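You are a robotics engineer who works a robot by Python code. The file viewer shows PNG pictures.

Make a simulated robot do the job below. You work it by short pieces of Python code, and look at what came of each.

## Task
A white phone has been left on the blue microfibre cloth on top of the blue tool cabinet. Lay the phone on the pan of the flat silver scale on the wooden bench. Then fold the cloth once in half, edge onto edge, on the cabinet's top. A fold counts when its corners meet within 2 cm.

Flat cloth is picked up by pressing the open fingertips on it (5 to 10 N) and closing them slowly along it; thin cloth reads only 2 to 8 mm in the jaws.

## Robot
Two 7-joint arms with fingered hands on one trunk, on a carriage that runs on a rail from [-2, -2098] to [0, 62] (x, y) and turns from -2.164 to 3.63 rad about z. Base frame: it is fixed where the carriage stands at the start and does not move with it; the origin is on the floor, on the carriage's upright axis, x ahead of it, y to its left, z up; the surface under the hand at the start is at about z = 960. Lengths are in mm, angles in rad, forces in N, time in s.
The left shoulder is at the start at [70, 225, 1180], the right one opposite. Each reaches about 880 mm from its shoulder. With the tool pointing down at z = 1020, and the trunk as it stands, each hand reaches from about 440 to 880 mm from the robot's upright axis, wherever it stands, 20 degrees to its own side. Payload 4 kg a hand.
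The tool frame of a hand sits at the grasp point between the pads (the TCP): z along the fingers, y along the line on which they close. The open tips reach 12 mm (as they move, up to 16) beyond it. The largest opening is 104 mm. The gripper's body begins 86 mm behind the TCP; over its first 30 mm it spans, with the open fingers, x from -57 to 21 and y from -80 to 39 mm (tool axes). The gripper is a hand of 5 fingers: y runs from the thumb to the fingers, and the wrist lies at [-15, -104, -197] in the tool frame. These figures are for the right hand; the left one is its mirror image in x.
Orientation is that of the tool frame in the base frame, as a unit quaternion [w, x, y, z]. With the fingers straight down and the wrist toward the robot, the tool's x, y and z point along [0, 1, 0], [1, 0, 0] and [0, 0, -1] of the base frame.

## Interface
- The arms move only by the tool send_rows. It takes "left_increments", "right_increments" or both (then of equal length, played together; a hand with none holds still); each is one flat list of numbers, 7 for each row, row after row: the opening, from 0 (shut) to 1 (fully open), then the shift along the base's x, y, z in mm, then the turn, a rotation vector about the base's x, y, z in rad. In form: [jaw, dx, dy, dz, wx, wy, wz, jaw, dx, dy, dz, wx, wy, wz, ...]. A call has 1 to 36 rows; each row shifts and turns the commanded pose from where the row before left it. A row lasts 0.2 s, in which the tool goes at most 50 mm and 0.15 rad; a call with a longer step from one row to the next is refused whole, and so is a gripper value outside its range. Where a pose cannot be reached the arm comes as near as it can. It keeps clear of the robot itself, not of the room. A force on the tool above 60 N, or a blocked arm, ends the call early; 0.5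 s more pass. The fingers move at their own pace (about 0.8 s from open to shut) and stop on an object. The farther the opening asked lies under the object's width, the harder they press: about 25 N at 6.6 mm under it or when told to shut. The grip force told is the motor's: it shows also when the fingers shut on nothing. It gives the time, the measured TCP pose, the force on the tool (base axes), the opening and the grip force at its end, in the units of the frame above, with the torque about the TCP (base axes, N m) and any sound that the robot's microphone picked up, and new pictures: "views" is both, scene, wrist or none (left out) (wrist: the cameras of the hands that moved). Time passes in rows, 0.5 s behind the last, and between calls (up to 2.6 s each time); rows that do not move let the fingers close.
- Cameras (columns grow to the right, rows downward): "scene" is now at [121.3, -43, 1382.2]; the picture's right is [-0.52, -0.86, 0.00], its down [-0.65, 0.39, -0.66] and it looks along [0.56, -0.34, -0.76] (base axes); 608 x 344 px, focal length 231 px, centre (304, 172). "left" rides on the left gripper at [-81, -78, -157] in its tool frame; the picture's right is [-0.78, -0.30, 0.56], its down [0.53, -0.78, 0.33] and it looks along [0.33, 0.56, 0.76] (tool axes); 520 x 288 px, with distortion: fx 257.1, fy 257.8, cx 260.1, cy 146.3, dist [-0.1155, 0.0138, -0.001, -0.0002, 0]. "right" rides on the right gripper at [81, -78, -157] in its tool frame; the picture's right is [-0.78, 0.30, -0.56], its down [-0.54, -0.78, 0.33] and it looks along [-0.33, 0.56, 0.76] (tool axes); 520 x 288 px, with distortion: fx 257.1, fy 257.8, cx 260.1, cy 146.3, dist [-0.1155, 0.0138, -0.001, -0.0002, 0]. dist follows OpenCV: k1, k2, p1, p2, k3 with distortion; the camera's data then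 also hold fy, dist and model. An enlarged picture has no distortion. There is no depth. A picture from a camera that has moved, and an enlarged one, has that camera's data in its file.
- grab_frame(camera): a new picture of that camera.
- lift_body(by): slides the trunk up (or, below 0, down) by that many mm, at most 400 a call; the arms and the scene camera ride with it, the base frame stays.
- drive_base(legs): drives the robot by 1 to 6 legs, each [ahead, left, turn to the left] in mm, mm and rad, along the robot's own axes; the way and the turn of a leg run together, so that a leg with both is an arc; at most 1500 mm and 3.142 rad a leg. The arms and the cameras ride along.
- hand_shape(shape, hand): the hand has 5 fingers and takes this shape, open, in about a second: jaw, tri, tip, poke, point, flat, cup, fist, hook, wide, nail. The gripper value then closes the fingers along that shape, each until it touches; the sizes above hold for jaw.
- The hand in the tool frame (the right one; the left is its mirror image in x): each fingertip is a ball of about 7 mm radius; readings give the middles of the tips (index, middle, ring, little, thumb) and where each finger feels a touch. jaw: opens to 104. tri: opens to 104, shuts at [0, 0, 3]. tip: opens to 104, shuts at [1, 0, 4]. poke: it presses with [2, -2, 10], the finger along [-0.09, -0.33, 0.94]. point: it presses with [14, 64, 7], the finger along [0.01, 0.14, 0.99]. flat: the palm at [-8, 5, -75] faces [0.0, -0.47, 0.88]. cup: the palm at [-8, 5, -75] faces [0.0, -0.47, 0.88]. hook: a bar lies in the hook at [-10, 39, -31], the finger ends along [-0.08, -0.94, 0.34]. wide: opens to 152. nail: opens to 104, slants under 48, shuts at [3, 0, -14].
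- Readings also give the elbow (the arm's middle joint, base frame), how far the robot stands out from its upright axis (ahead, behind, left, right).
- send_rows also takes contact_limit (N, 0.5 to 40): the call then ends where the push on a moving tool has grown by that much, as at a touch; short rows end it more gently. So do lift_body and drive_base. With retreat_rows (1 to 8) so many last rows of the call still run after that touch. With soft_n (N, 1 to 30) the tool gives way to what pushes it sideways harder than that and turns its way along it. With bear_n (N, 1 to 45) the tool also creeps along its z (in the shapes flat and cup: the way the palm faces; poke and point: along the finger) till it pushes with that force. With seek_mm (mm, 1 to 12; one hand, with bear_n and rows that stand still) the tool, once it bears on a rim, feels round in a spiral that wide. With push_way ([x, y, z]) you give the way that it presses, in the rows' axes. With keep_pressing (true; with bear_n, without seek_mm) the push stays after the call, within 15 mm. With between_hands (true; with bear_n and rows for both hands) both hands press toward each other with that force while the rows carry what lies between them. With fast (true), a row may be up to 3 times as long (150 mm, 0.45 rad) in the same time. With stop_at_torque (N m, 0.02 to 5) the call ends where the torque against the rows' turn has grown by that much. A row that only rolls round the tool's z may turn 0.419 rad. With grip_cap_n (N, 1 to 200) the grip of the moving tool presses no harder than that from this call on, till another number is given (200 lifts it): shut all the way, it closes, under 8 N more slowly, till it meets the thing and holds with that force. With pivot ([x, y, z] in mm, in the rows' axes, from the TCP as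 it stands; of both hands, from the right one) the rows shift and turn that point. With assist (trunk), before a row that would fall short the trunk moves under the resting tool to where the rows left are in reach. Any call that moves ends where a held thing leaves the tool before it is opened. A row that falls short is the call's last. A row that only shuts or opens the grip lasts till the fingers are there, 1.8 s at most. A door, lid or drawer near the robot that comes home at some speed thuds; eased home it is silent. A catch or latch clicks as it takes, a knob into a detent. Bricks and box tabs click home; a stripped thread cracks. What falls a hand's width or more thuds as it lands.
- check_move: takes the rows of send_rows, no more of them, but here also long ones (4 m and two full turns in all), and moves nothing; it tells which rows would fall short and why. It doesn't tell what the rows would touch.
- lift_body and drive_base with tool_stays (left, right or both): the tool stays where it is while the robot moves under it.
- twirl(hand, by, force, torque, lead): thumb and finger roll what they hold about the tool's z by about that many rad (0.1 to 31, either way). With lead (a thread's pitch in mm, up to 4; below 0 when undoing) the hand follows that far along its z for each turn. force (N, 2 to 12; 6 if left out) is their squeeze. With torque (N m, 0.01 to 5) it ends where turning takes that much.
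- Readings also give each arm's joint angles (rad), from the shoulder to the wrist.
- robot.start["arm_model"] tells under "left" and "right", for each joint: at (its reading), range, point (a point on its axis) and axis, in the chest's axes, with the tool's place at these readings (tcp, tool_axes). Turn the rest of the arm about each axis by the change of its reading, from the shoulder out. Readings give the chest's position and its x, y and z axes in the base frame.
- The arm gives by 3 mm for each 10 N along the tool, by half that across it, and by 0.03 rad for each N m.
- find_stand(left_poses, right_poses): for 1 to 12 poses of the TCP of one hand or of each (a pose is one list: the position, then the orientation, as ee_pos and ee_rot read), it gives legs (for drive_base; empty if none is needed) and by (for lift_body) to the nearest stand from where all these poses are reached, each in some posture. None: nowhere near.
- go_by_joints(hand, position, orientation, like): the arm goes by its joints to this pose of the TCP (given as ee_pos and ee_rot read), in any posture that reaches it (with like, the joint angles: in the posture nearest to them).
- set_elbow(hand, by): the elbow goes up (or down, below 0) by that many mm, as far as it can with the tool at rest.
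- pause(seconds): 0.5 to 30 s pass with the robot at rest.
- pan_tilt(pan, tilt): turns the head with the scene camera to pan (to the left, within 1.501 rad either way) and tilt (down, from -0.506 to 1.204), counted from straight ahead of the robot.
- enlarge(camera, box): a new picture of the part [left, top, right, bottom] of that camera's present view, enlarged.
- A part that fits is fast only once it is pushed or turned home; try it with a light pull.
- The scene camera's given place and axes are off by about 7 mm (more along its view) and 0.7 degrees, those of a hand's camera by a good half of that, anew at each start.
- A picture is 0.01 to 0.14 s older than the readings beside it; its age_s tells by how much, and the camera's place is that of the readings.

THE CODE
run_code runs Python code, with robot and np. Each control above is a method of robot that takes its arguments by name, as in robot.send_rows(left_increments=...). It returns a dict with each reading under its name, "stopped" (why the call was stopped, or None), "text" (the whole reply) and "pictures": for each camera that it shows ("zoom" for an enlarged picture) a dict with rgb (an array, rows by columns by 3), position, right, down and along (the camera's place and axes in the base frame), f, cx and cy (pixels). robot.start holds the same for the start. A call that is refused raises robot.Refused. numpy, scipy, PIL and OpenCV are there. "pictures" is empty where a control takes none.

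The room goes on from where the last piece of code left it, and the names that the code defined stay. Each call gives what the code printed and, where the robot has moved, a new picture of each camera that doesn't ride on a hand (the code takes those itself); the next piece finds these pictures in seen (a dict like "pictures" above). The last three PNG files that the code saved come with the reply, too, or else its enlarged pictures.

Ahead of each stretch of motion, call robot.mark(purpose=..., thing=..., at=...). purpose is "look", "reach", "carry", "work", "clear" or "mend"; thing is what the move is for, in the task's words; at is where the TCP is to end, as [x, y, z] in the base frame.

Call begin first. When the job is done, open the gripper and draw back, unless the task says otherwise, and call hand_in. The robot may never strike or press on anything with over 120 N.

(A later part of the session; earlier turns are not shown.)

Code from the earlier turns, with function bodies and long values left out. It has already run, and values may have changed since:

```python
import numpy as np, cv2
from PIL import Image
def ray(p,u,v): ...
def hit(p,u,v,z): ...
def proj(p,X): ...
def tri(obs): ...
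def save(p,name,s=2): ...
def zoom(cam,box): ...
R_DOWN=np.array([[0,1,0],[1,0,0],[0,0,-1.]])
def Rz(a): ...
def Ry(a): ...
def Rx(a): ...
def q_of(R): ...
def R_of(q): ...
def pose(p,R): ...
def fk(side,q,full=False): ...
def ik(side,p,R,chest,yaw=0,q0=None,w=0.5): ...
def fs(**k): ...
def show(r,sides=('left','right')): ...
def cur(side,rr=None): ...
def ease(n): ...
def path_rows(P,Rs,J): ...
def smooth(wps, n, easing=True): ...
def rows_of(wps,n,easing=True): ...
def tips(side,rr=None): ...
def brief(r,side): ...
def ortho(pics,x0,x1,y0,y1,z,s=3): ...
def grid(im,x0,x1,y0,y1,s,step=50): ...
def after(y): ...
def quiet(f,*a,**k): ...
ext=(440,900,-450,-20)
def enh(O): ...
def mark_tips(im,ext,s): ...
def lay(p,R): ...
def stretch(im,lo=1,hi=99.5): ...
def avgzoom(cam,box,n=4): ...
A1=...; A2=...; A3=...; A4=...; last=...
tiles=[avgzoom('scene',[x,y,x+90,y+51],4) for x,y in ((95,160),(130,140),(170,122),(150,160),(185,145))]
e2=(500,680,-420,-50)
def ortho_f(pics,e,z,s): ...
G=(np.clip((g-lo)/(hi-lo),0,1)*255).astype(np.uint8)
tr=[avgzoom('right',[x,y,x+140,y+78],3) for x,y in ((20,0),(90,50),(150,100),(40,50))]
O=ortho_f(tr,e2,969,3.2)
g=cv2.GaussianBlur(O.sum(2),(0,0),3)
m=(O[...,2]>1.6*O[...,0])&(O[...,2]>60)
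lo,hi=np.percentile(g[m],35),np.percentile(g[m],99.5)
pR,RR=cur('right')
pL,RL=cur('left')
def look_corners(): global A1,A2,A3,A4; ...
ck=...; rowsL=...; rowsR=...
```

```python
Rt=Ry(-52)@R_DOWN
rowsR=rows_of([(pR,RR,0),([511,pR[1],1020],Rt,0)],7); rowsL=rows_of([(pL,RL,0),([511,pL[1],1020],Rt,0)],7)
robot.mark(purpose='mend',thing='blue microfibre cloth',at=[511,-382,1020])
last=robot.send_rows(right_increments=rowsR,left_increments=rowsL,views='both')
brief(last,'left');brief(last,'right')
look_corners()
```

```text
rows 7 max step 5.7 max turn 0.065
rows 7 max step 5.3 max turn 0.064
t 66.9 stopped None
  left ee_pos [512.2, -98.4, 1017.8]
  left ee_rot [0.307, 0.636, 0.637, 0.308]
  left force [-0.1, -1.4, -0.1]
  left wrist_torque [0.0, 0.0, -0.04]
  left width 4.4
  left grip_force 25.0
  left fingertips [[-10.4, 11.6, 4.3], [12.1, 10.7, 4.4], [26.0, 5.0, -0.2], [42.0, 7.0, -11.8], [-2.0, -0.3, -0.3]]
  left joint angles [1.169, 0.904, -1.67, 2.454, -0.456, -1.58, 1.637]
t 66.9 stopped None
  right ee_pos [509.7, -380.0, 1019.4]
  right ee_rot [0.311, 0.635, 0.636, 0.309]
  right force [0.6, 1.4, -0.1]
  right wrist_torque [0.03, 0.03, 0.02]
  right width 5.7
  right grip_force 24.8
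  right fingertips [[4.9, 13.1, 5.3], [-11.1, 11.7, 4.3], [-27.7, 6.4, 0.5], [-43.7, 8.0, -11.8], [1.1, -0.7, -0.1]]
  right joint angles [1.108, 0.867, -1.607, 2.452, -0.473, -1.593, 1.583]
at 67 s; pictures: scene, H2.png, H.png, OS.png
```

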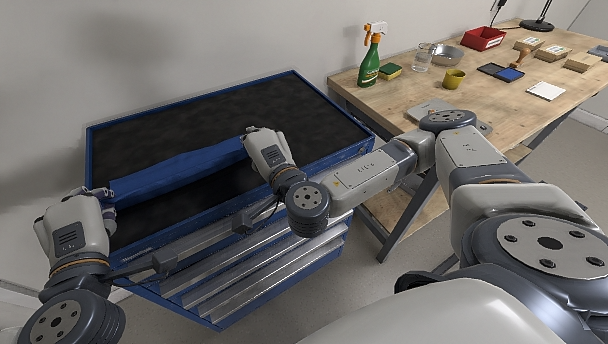

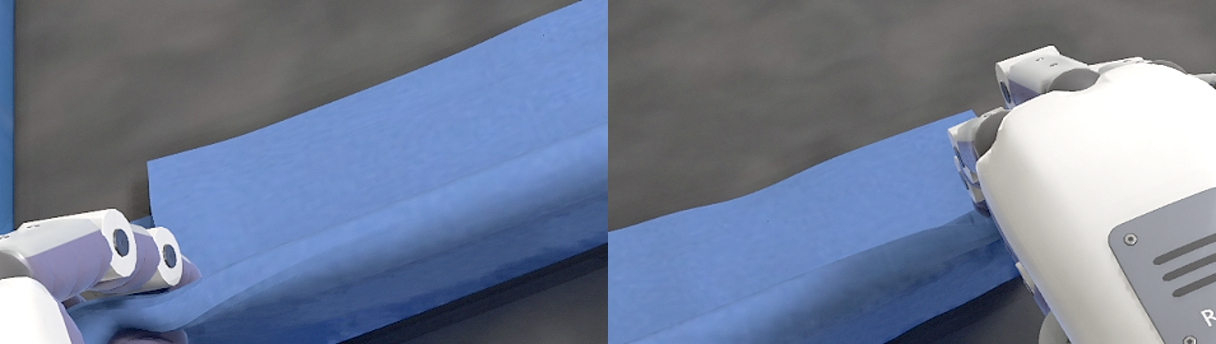

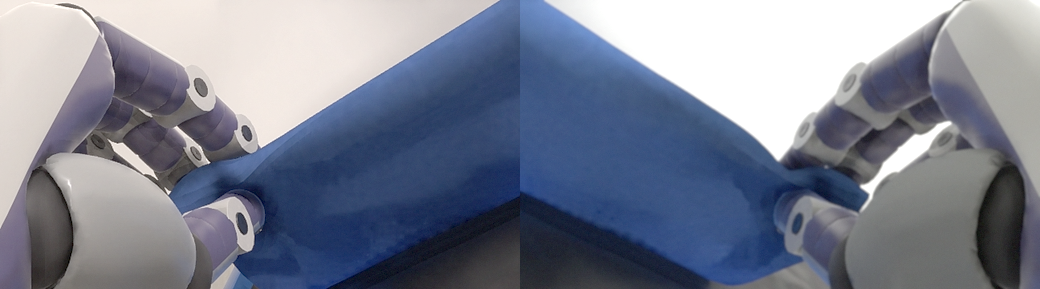

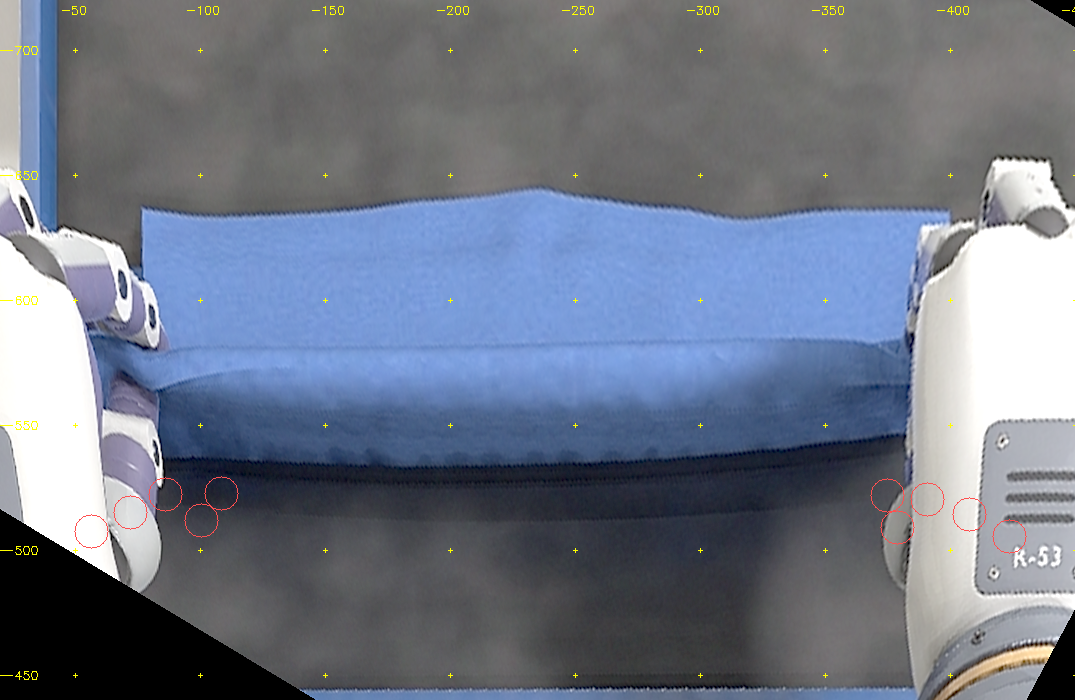

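```python
print('before TL',hit(A1,147,161,965),'B',hit(A1,148,217,965),'TR',hit(A2,972-608,110,969))
pR,RR=cur('right'); pL,RL=cur('left')
rowsR=[0,-3.5,0,0,0,0,0]*4; rowsL=[0,-4,0,0,0,0,0]*4
ck=robot.check_move(right_increments=rowsR,left_increments=rowsL)['text']; print(ck)
if ck.startswith('every'):
    robot.mark(purpose='mend',thing='blue microfibre cloth',at=[496,-380,1019])
    last=robot.send_rows(right_increments=rowsR,left_increments=rowsL,views='both')
    brief(last,'left');brief(last,'right')
    look_corners()
```

```text
before TL [638.53 -75.97 965.  ] B [614.33 -75.28 965.  ] TR [ 631.56 -399.35  969.  ]
every row is in reach
left fingertips at the last pose, as now bent (base frame): [[506.0, -108.0, 1025.0], [505.0, -86.0, 1024.0], [498.0, -71.0, 1022.0], [490.0, -56.0, 1031.0], [495.0, -100.0, 1018.0]]
right fingertips at the last pose, as now bent (base frame): [[508.0, -377.0, 1027.0], [507.0, -393.0, 1027.0], [501.0, -410.0, 1024.0], [492.0, -425.0, 1034.0], [496.0, -381.0, 1019.0]]
t 68.2 stopped None
  left ee_pos [494.4, -97.8, 1017.3]
  left ee_rot [0.307, 0.636, 0.637, 0.308]
  left force [-0.7, 0.0, 0.7]
  left wrist_torque [0.04, 0.03, -0.01]
  left width 4.4
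  left grip_force 24.9
  left fingertips [[-10.4, 11.6, 4.3], [12.1, 10.7, 4.4], [26.0, 5.0, -0.2], [42.0, 7.0, -11.8], [-2.0, -0.3, -0.3]]
  left joint angles [1.143, 0.909, -1.679, 2.501, -0.489, -1.62, 1.621]
t 68.2 stopped None
  right ee_pos [496.9, -382.3, 1019.1]
  right ee_rot [0.31, 0.635, 0.636, 0.309]
  right force [0.0, 1.8, -0.2]
  right wrist_torque [-0.04, -0.01, 0.01]
  right width 5.7
  right grip_force 25.0
  right fingertips [[4.9, 13.1, 5.3], [-11.1, 11.7, 4.3], [-27.7, 6.4, 0.5], [-43.7, 8.0, -11.8], [1.1, -0.7, -0.1]]
  right joint angles [1.089, 0.871, -1.614, 2.487, -0.496, -1.623, 1.571]
at 68 s; pictures: scene, H2.png, H.png, OS.png
```

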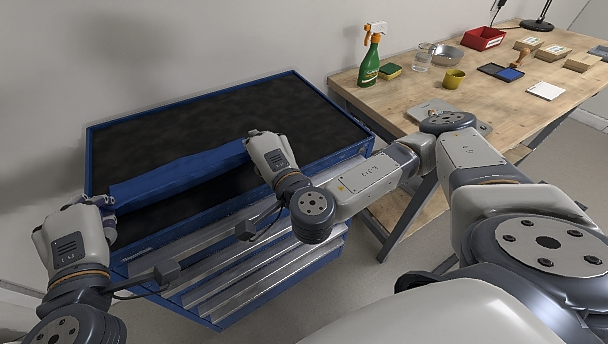

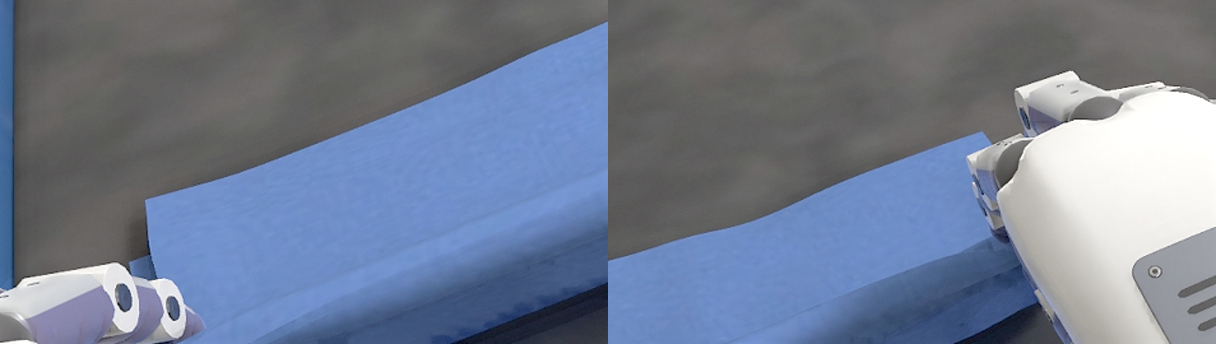

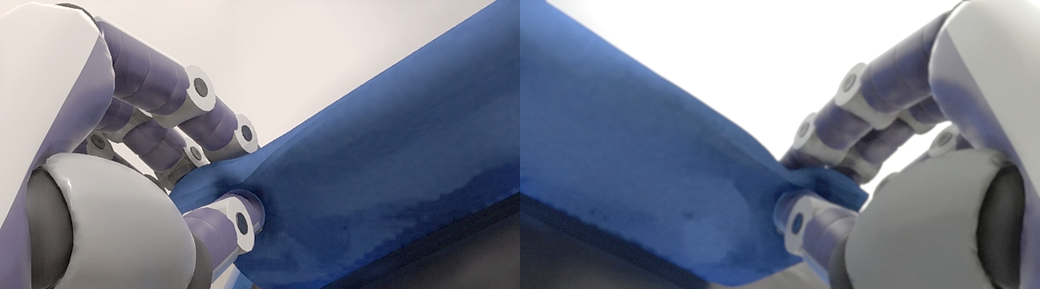

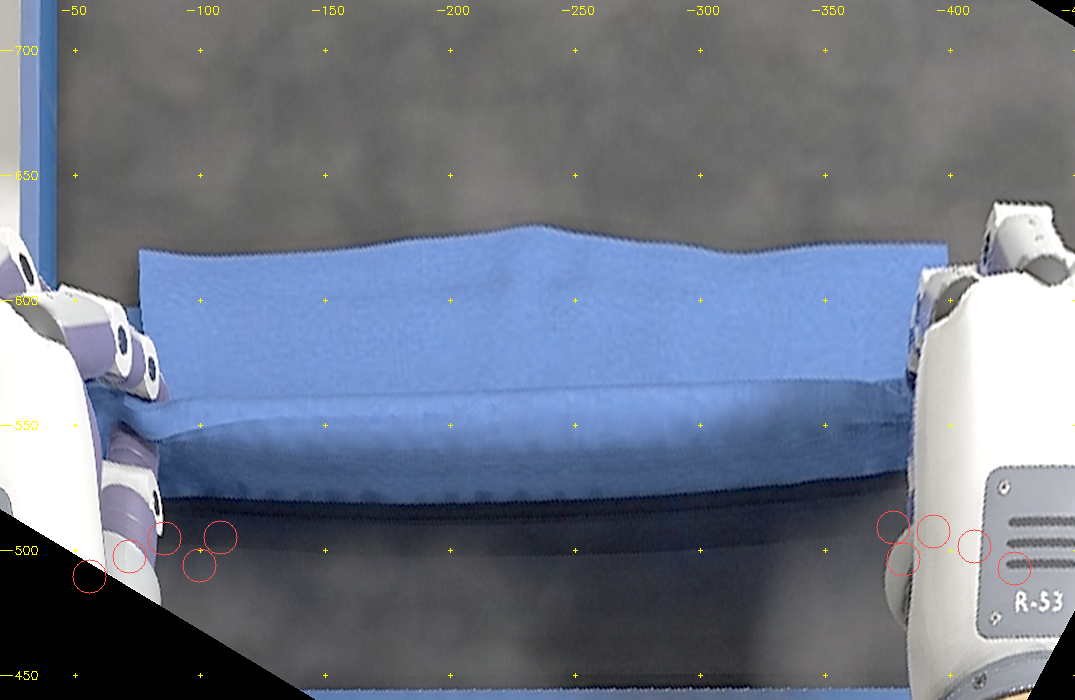

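```python
print('now TL',hit(A1,145,200,965),'BL',hit(A1,129,262,965))
pR,RR=cur('right'); pL,RL=cur('left')
def up(p,R,y): return [(p,R,0),([522,y,1075],Ry(-28)@R_DOWN,0),([555,y,1145],R_DOWN,0)]
yL,yR=-98.3,-381.5
rowsR=rows_of(up(pR,RR,yR),12); rowsL=rows_of(up(pL,RL,yL),12)
def away(y): return [([555,y,1145],R_DOWN,0),([605,y,1112],Ry(4)@R_DOWN,0),([675,y,1045],Ry(6)@R_DOWN,0),([740,y,985],Ry(6)@R_DOWN,0)]
ck=robot.check_move(right_increments=rowsR+rows_of(away(yR),18),left_increments=rowsL+rows_of(away(yL),18))['text']; print(ck)
if ck.startswith('every'):
    robot.mark(purpose='mend',thing='blue microfibre cloth',at=[555,-381,1145])
    last=robot.send_rows(right_increments=rowsR,left_increments=rowsL,views='both')
    brief(last,'left');brief(last,'right')
    WL=last['pictures']['left'];WR=last['pictures']['right']
    Image.fromarray(np.hstack([enh(WL['rgb']),enh(WR['rgb'])])).save('H.png')
    SZ=zoom('scene',[30,60,300,240]); Image.fromarray(enh(SZ['rgb'])).resize((1216,688),Image.LANCZOS).save('SZ.png')
```

```text
now TL [621.97 -74.88 965.  ] BL [598.73 -69.95 965.  ]
rows 12 max step 14.4 max turn 0.095
rows 12 max step 14.6 max turn 0.093
rows 18 max step 17.1 max turn 0.017
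rows 18 max step 17.1 max turn 0.017
every row is in reach
left fingertips at the last pose, as now bent (base frame): [[752.0, -109.0, 981.0], [751.0, -87.0, 981.0], [746.0, -72.0, 985.0], [749.0, -57.0, 997.0], [741.0, -101.0, 986.0]]
right fingertips at the last pose, as now bent (base frame): [[752.0, -376.0, 979.0], [751.0, -392.0, 980.0], [745.0, -409.0, 984.0], [749.0, -424.0, 997.0], [739.0, -380.0, 986.0]]
t 71.1 stopped None
  left ee_pos [555.6, -98.3, 1147.4]
  left ee_rot [0.001, 0.709, 0.706, -0.001]
  left force [0.5, -1.3, -0.7]
  left wrist_torque [-0.01, -0.03, 0.02]
  left width 4.3
  left grip_force 24.5
  left fingertips [[-10.2, 11.2, 4.2], [11.7, 11.5, 3.1], [26.0, 5.0, -0.2], [42.0, 7.0, -11.8], [-1.6, -0.6, 0.3]]
  left joint angles [1.682, 0.717, -1.197, 1.892, 1.196, -1.688, 1.077]
t 71.1 stopped None
  right ee_pos [554.2, -380.2, 1146.6]
  right ee_rot [0.0, 0.707, 0.707, 0.001]
  right force [0.7, 1.3, 0.3]
  right wrist_torque [0.0, -0.02, 0.01]
  right width 4.5
  right grip_force 24.7
  right fingertips [[6.3, 12.3, 4.1], [-11.0, 10.6, 2.3], [-27.8, 4.8, 1.0], [-43.7, 8.0, -11.8], [0.4, -1.7, 0.9]]
  right joint angles [1.599, 0.656, -1.094, 1.887, 1.133, -1.77, 1.068]
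at 72 s; pictures: scene, H.png, SZ.png
```

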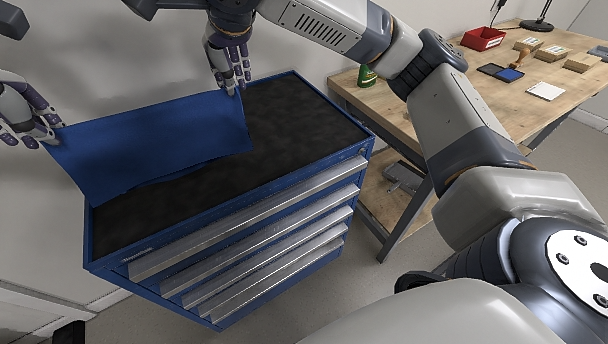

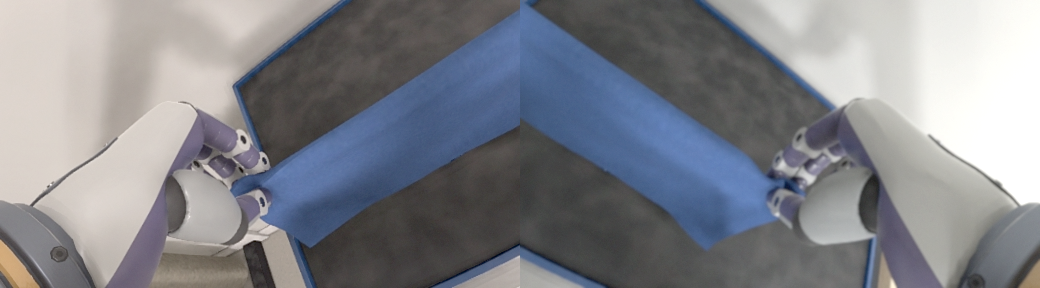

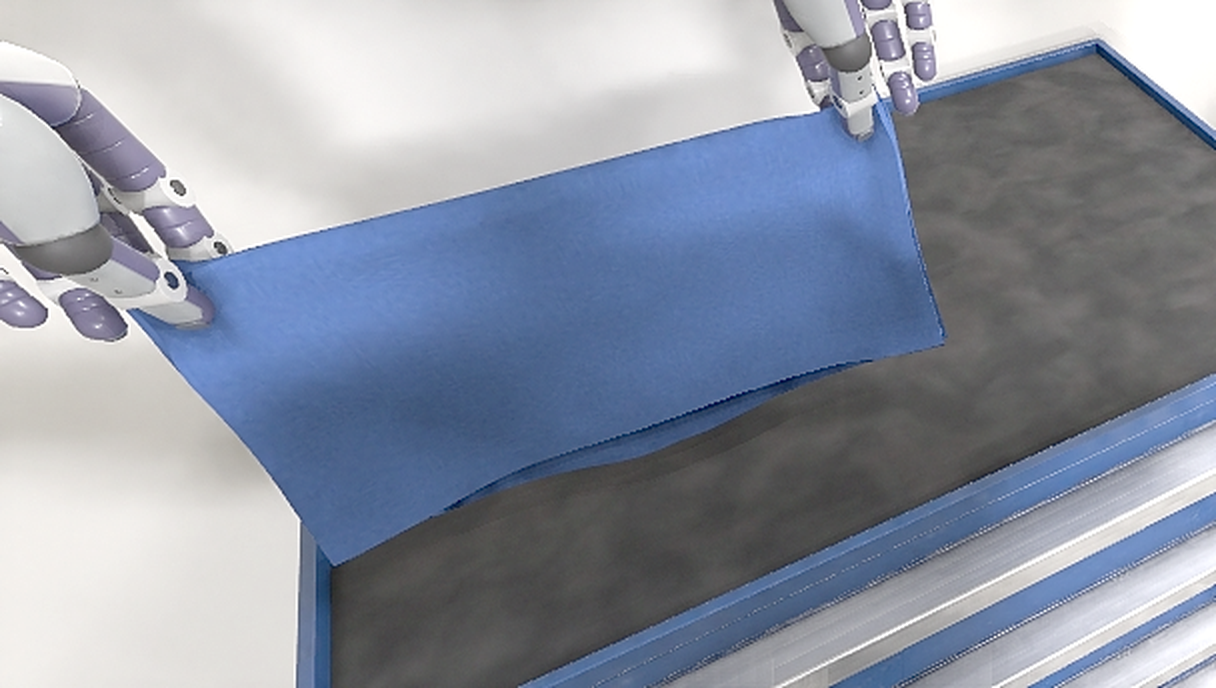

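```python
print('NL',tri([(SZ,337/2,566/2),(WL,312,247)]),'NR',tri([(SZ,944/2,344/2),(WR,708-520,251)]))
print('far edge mid', [hit(SZ,620/2,461/2,z) for z in (980,990,1000)], 'L',tri([(SZ,620/2,461/2),(WL,453,160)]),'R',tri([(SZ,620/2,461/2),(WR,605-520,172)]))
c=zoom('scene',[215,85,275,160]); Image.fromarray(enh(c['rgb'])).resize((1216,688),Image.LANCZOS).save('c.png')
a=zoom('left',[220,140,400,265]); b=zoom('right',[120,140,300,265])
Image.fromarray(np.hstack([enh(a['rgb']),enh(b['rgb'])])).save('H.png')
```

```text
NL (array([ 532.3 ,  -65.65, 1003.36]), [1.099555910100584, 1.0995559101005934]) NR (array([ 515.36, -389.25, 1012.36]), [1.5944705431227872, 1.5944705431226294])
far edge mid [array([ 555.23, -195.4 ,  980.  ]), array([ 544.45, -197.7 ,  990.  ]), array([ 533.67, -199.99, 1000.  ])] L (array([ 529.23, -220.82, 1018.78]), [21.055197830678125, 21.05519783067801]) R (array([ 541.05, -227.01,  992.29]), [28.341680610931682, 28.34168061093162])
at 72 s; pictures: c.png, H.png
```

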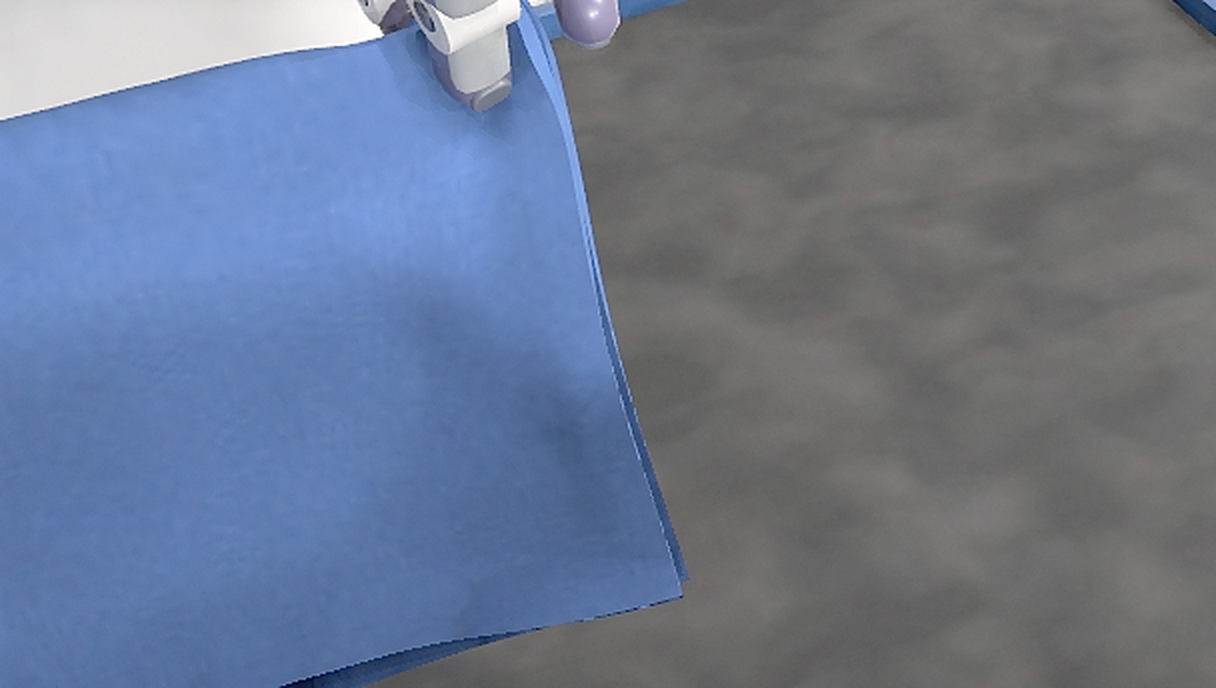

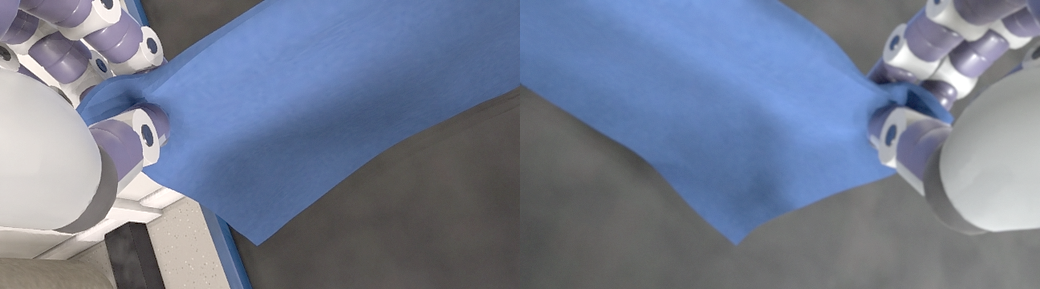

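```python
pR,RR=cur('right'); pL,RL=cur('left')
def away(p,R,y): return [(p,R,0),([600,y,1116],Ry(3)@R_DOWN,0),([672,y,1047],Ry(6)@R_DOWN,0),([742,y,986],Ry(6)@R_DOWN,0)]
rowsR=rows_of(away(pR,RR,pR[1]-0.5),18); rowsL=rows_of(away(pL,RL,pL[1]),18)
robot.mark(purpose='work',thing='blue microfibre cloth',at=[742,-381,986])
last=robot.send_rows(right_increments=rowsR,left_increments=rowsL,views='both')
brief(last,'left');brief(last,'right')
WL=last['pictures']['left'];WR=last['pictures']['right']
Image.fromarray(np.hstack([enh(WL['rgb']),enh(WR['rgb'])])).save('H.png')
A1=zoom('scene',[95,160,155,205]); A2=zoom('scene',[215,120,275,165])
Image.fromarray(np.hstack([enh(A1['rgb']),enh(A2['rgb'])])).save('H2.png')
t=zoom('scene',[90,100,270,220]); e3=(520,820,-450,-20)
Image.fromarray(mark_tips(grid(enh(ortho([t],*e3,967,2.5)),*e3,2.5),e3,2.5)).save('OS.png')
```

```text
rows 18 max step 17.3 max turn 0.013
rows 18 max step 17.2 max turn 0.013
t 76.0 stopped None
  left ee_pos [742.2, -99.0, 985.5]
  left ee_rot [-0.034, 0.706, 0.706, -0.035]
  left force [0.3, -0.6, 0.0]
  left wrist_torque [0.02, -0.04, 0.01]
  left width 4.3
  left grip_force 25.5
  left fingertips [[-10.2, 11.2, 4.2], [11.7, 11.5, 3.1], [27.2, 4.4, -0.4], [42.0, 7.0, -11.8], [-1.6, -0.6, 0.3]]
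  left joint angles [1.477, 0.389, -1.326, 1.054, 1.059, -1.269, 0.67]
t 76.0 stopped None
  right ee_pos [743.5, -381.4, 984.0]
  right ee_rot [-0.034, 0.706, 0.707, -0.037]
  right force [-1.3, 1.6, -0.6]
  right wrist_torque [0.01, -0.05, -0.05]
  right width 4.5
  right grip_force 25.1
  right fingertips [[6.3, 12.3, 4.1], [-11.0, 10.6, 2.3], [-27.8, 4.8, 1.0], [-43.7, 8.0, -11.8], [0.4, -1.7, 0.9]]
  right joint angles [1.433, 0.346, -1.229, 1.03, 0.979, -1.314, 0.646]
at 76 s; pictures: scene, H.png, H2.png, OS.png
```

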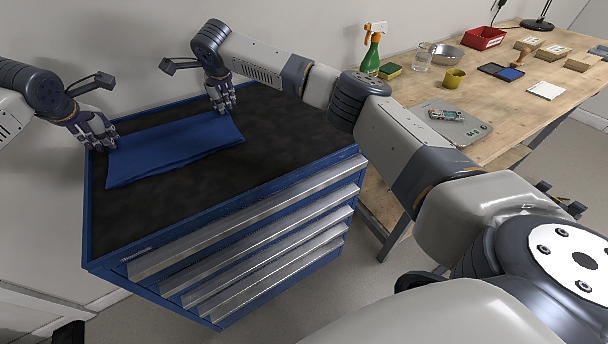

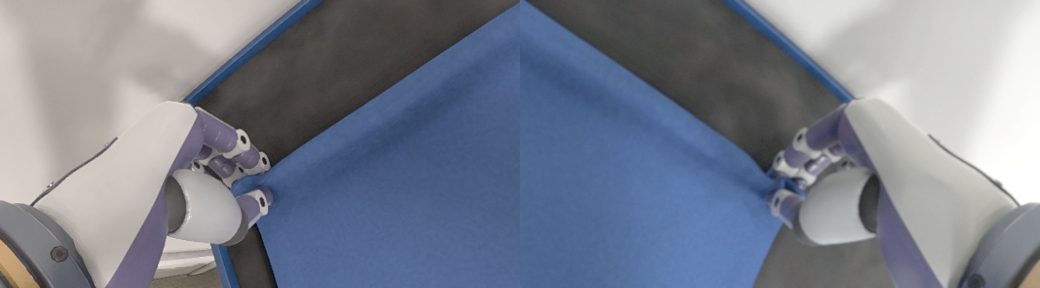

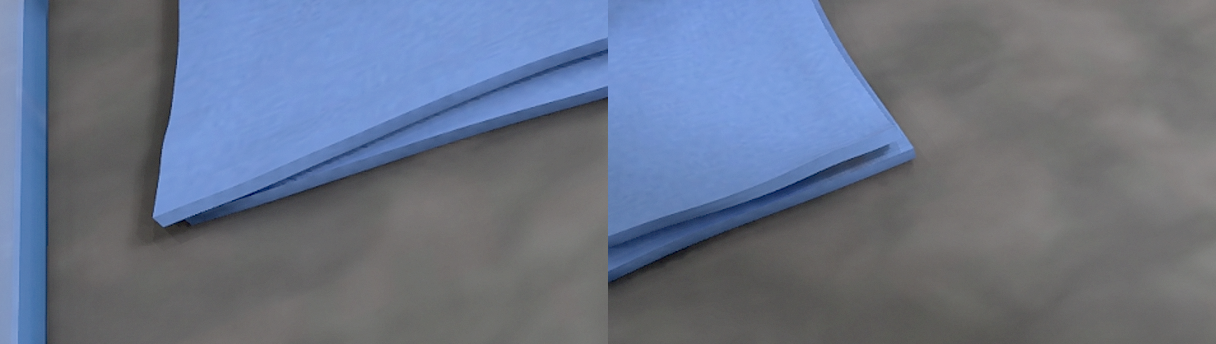

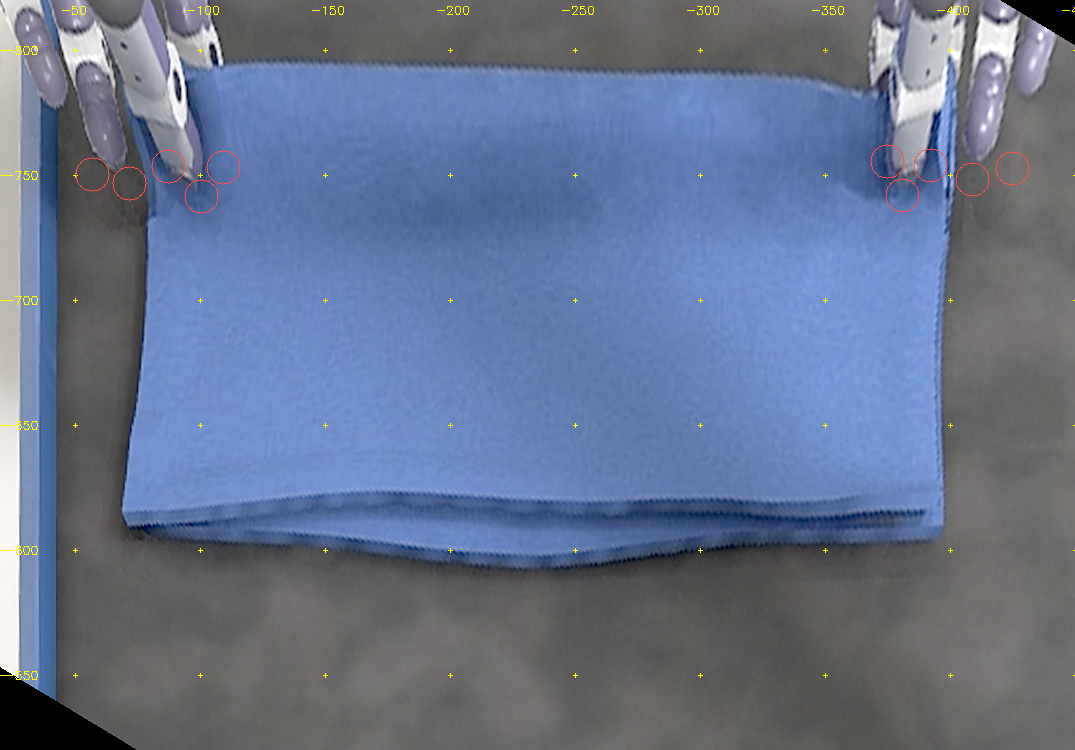

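```python
robot.mark(purpose='clear',thing='blue microfibre cloth',at=[745,-381,1045])
rows=[0.15,2,0,0,0,0,0, 0.32,3,0,1,0,0,0, 0.5,3,0,1,0,0,0, 0.68,2,0,2,0,0,0, 0.8,0,0,5,0,0,0, 0.8,0,0,12,0,0,0, 0.8,-2,0,18,0,0,0, 0.8,-5,0,22,0,0,0]
last=robot.send_rows(right_increments=rows,left_increments=rows,views='both')
show(last)
WL=last['pictures']['left'];WR=last['pictures']['right']
Image.fromarray(np.hstack([enh(WL['rgb']),enh(WR['rgb'])])).save('H.png')
A1=zoom('scene',[95,160,155,205]); A2=zoom('scene',[215,120,275,165])
Image.fromarray(np.hstack([enh(A1['rgb']),enh(A2['rgb'])])).save('H2.png')
t=zoom('scene',[90,95,270,215]); Image.fromarray(enh(t['rgb'])).resize((1216,688),Image.LANCZOS).save('SZ.png')
```

```text
t 78.1 stopped None
left pos [ 743.7  -97.9 1046.1] rot [-0.03  0.71  0.71 -0.04] F [0.4, 0.1, 0.8] w 83.5 g 0.1 q [ 1.57  0.37 -1.3   1.01  1.11 -1.35  0.63] elb [396.0, 82.7, 1181.7]
right pos [ 744.8 -381.6 1046.3] rot [-0.03  0.71  0.71 -0.04] F [0.7, 0.8, 0.0] w 82.8 g 0.1 q [ 1.52  0.32 -1.19  0.99  1.   -1.4   0.6 ] elb [398.8, -559.9, 1173.0]
at 78 s; pictures: scene, H.png, H2.png, SZ.png
```

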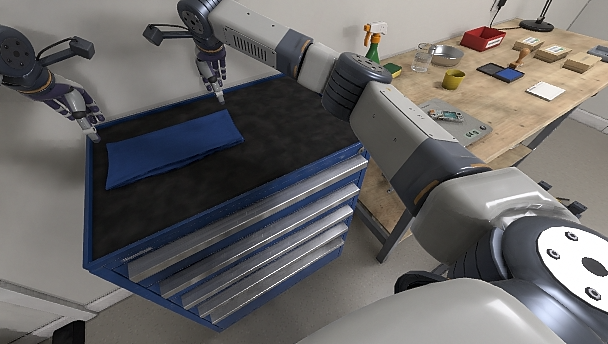

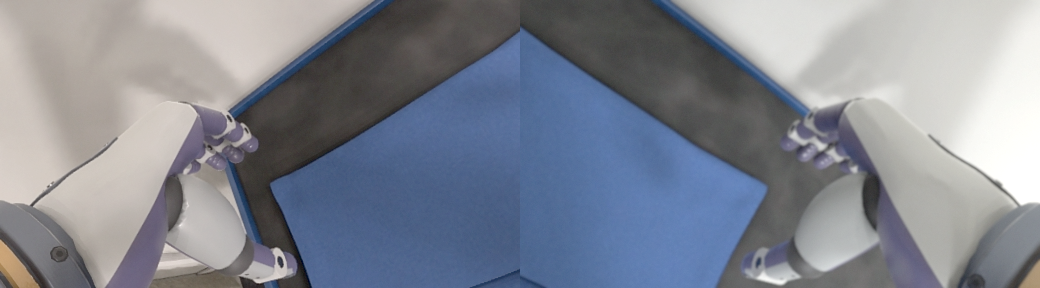

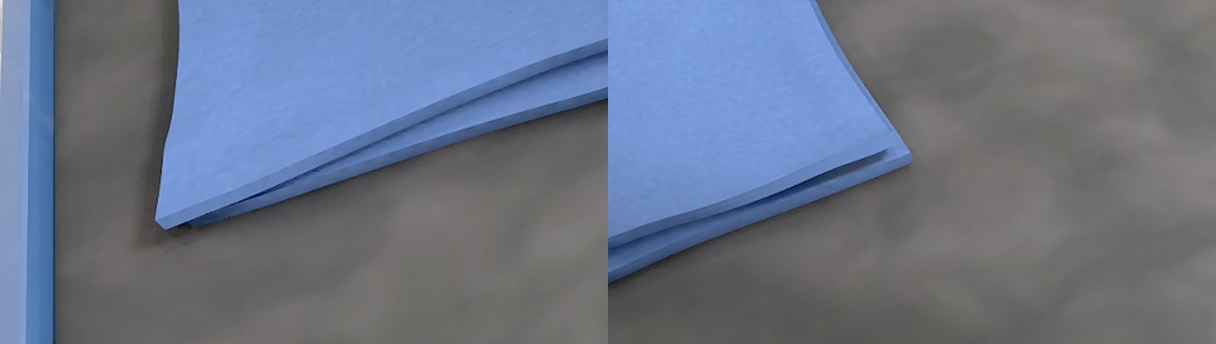

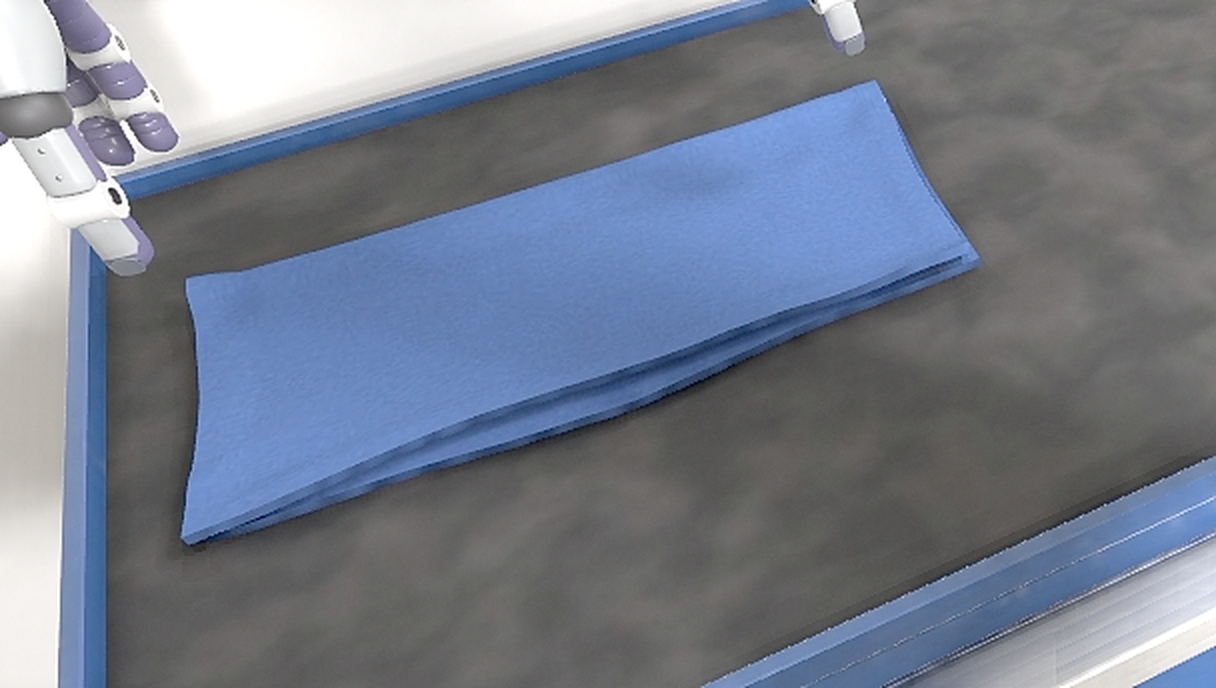

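```python
tl,bl=hit(A1,155,218,969.5),hit(A1,193,231,960.5); tr_,br=hit(A2,892-608,132,969.5),hit(A2,911-608,153,965)
print('left',tl,bl,np.linalg.norm((tl-bl)[:2]),'right',tr_,br,np.linalg.norm((tr_-br)[:2]))
pR,RR=cur('right'); pL,RL=cur('left')
rowsR=rows_of([(pR,RR,.8),([660,-395,1110],R_DOWN,1),([560,-420,1160],R_DOWN,1)],9)
rowsL=rows_of([(pL,RL,.8),([660,-85,1110],R_DOWN,1),([560,-60,1160],R_DOWN,1)],9)
ck=robot.check_move(right_increments=rowsR,left_increments=rowsL)['text']; print(ck.split('\n')[0])
if ck.startswith('every'):
    robot.mark(purpose='clear',thing='blue microfibre cloth',at=[560,-420,1160])
    last=robot.send_rows(right_increments=rowsR,left_increments=rowsL,views='both')
    show(last)
    WL=last['pictures']['left'];WR=last['pictures']['right']
    Image.fromarray(np.hstack([enh(WL['rgb']),enh(WR['rgb'])])).save('H.png')
    t=zoom('scene',[90,95,270,215]); e3=(540,840,-450,-20)
    Image.fromarray(grid(enh(ortho([t],*e3,967,2.5)),*e3,2.5)).save('OS.png')
    save(zoom('scene',[395,80,505,160]),'SZ.png')
```

```text
left [614.06 -69.41 969.5 ] [613.51 -74.09 960.5 ] 4.719606157254173 right [ 620.96 -394.05  969.5 ] [ 612.17 -396.82  965.  ] 9.213461506477378
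rows 9 max step 30.3 max turn 0.028
rows 9 max step 30.2 max turn 0.028
every row is in reach
t 80.4 stopped None
left pos [ 561.   -59.6 1160.2] rot [-0.    0.7   0.71 -0.  ] F [-0.2, -0.9, 0.9] w 97.7 g 0.0 q [ 1.71  0.79 -1.19  1.86  1.24 -1.68  0.98] elb [316.0, 205.3, 1221.2]
right pos [ 560.6 -420.1 1158.9] rot [-0.    0.71  0.71 -0.  ] F [-0.4, 0.0, -0.6] w 96.4 g 0.1 q [ 1.63  0.74 -1.08  1.86  1.18 -1.75  0.98] elb [335.3, -682.5, 1201.6]
at 83 s; pictures: scene, H.png, OS.png, SZ.png
```

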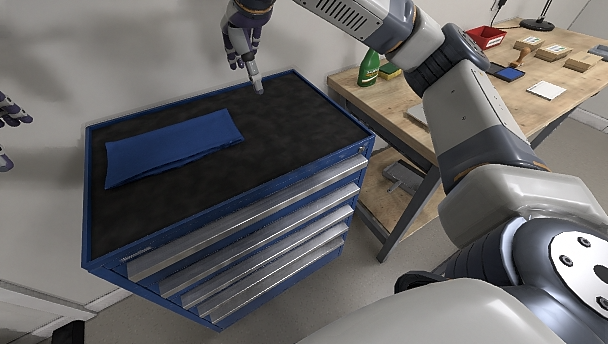

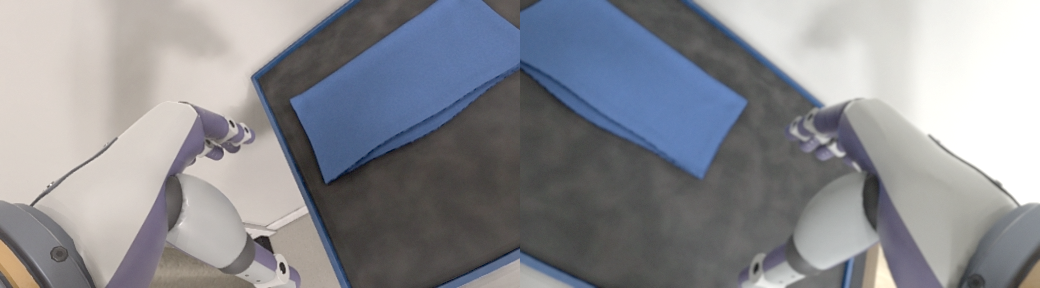

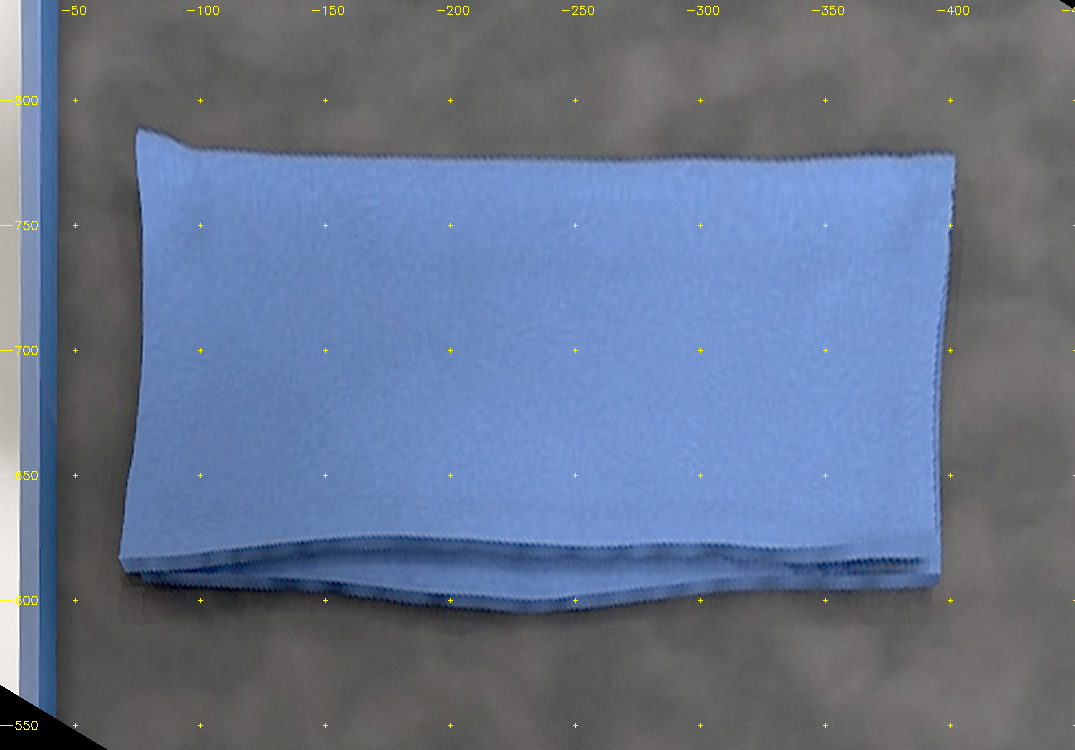

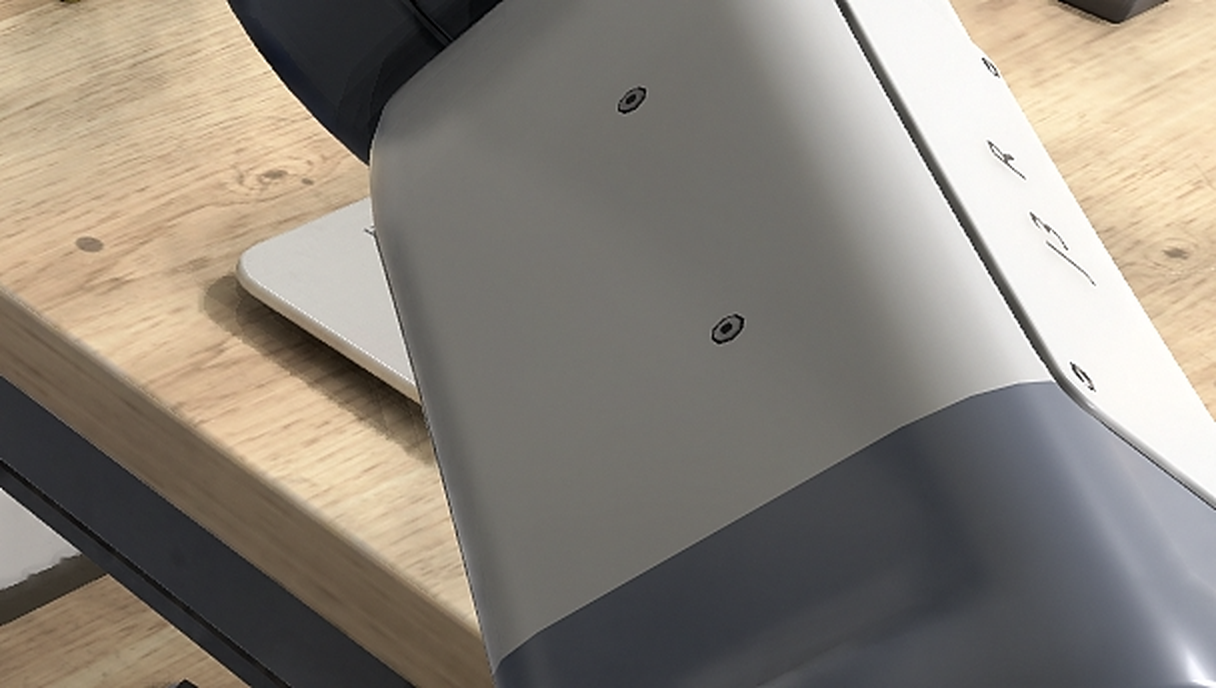

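Request:
hand_in()

```text
Handed in.
```

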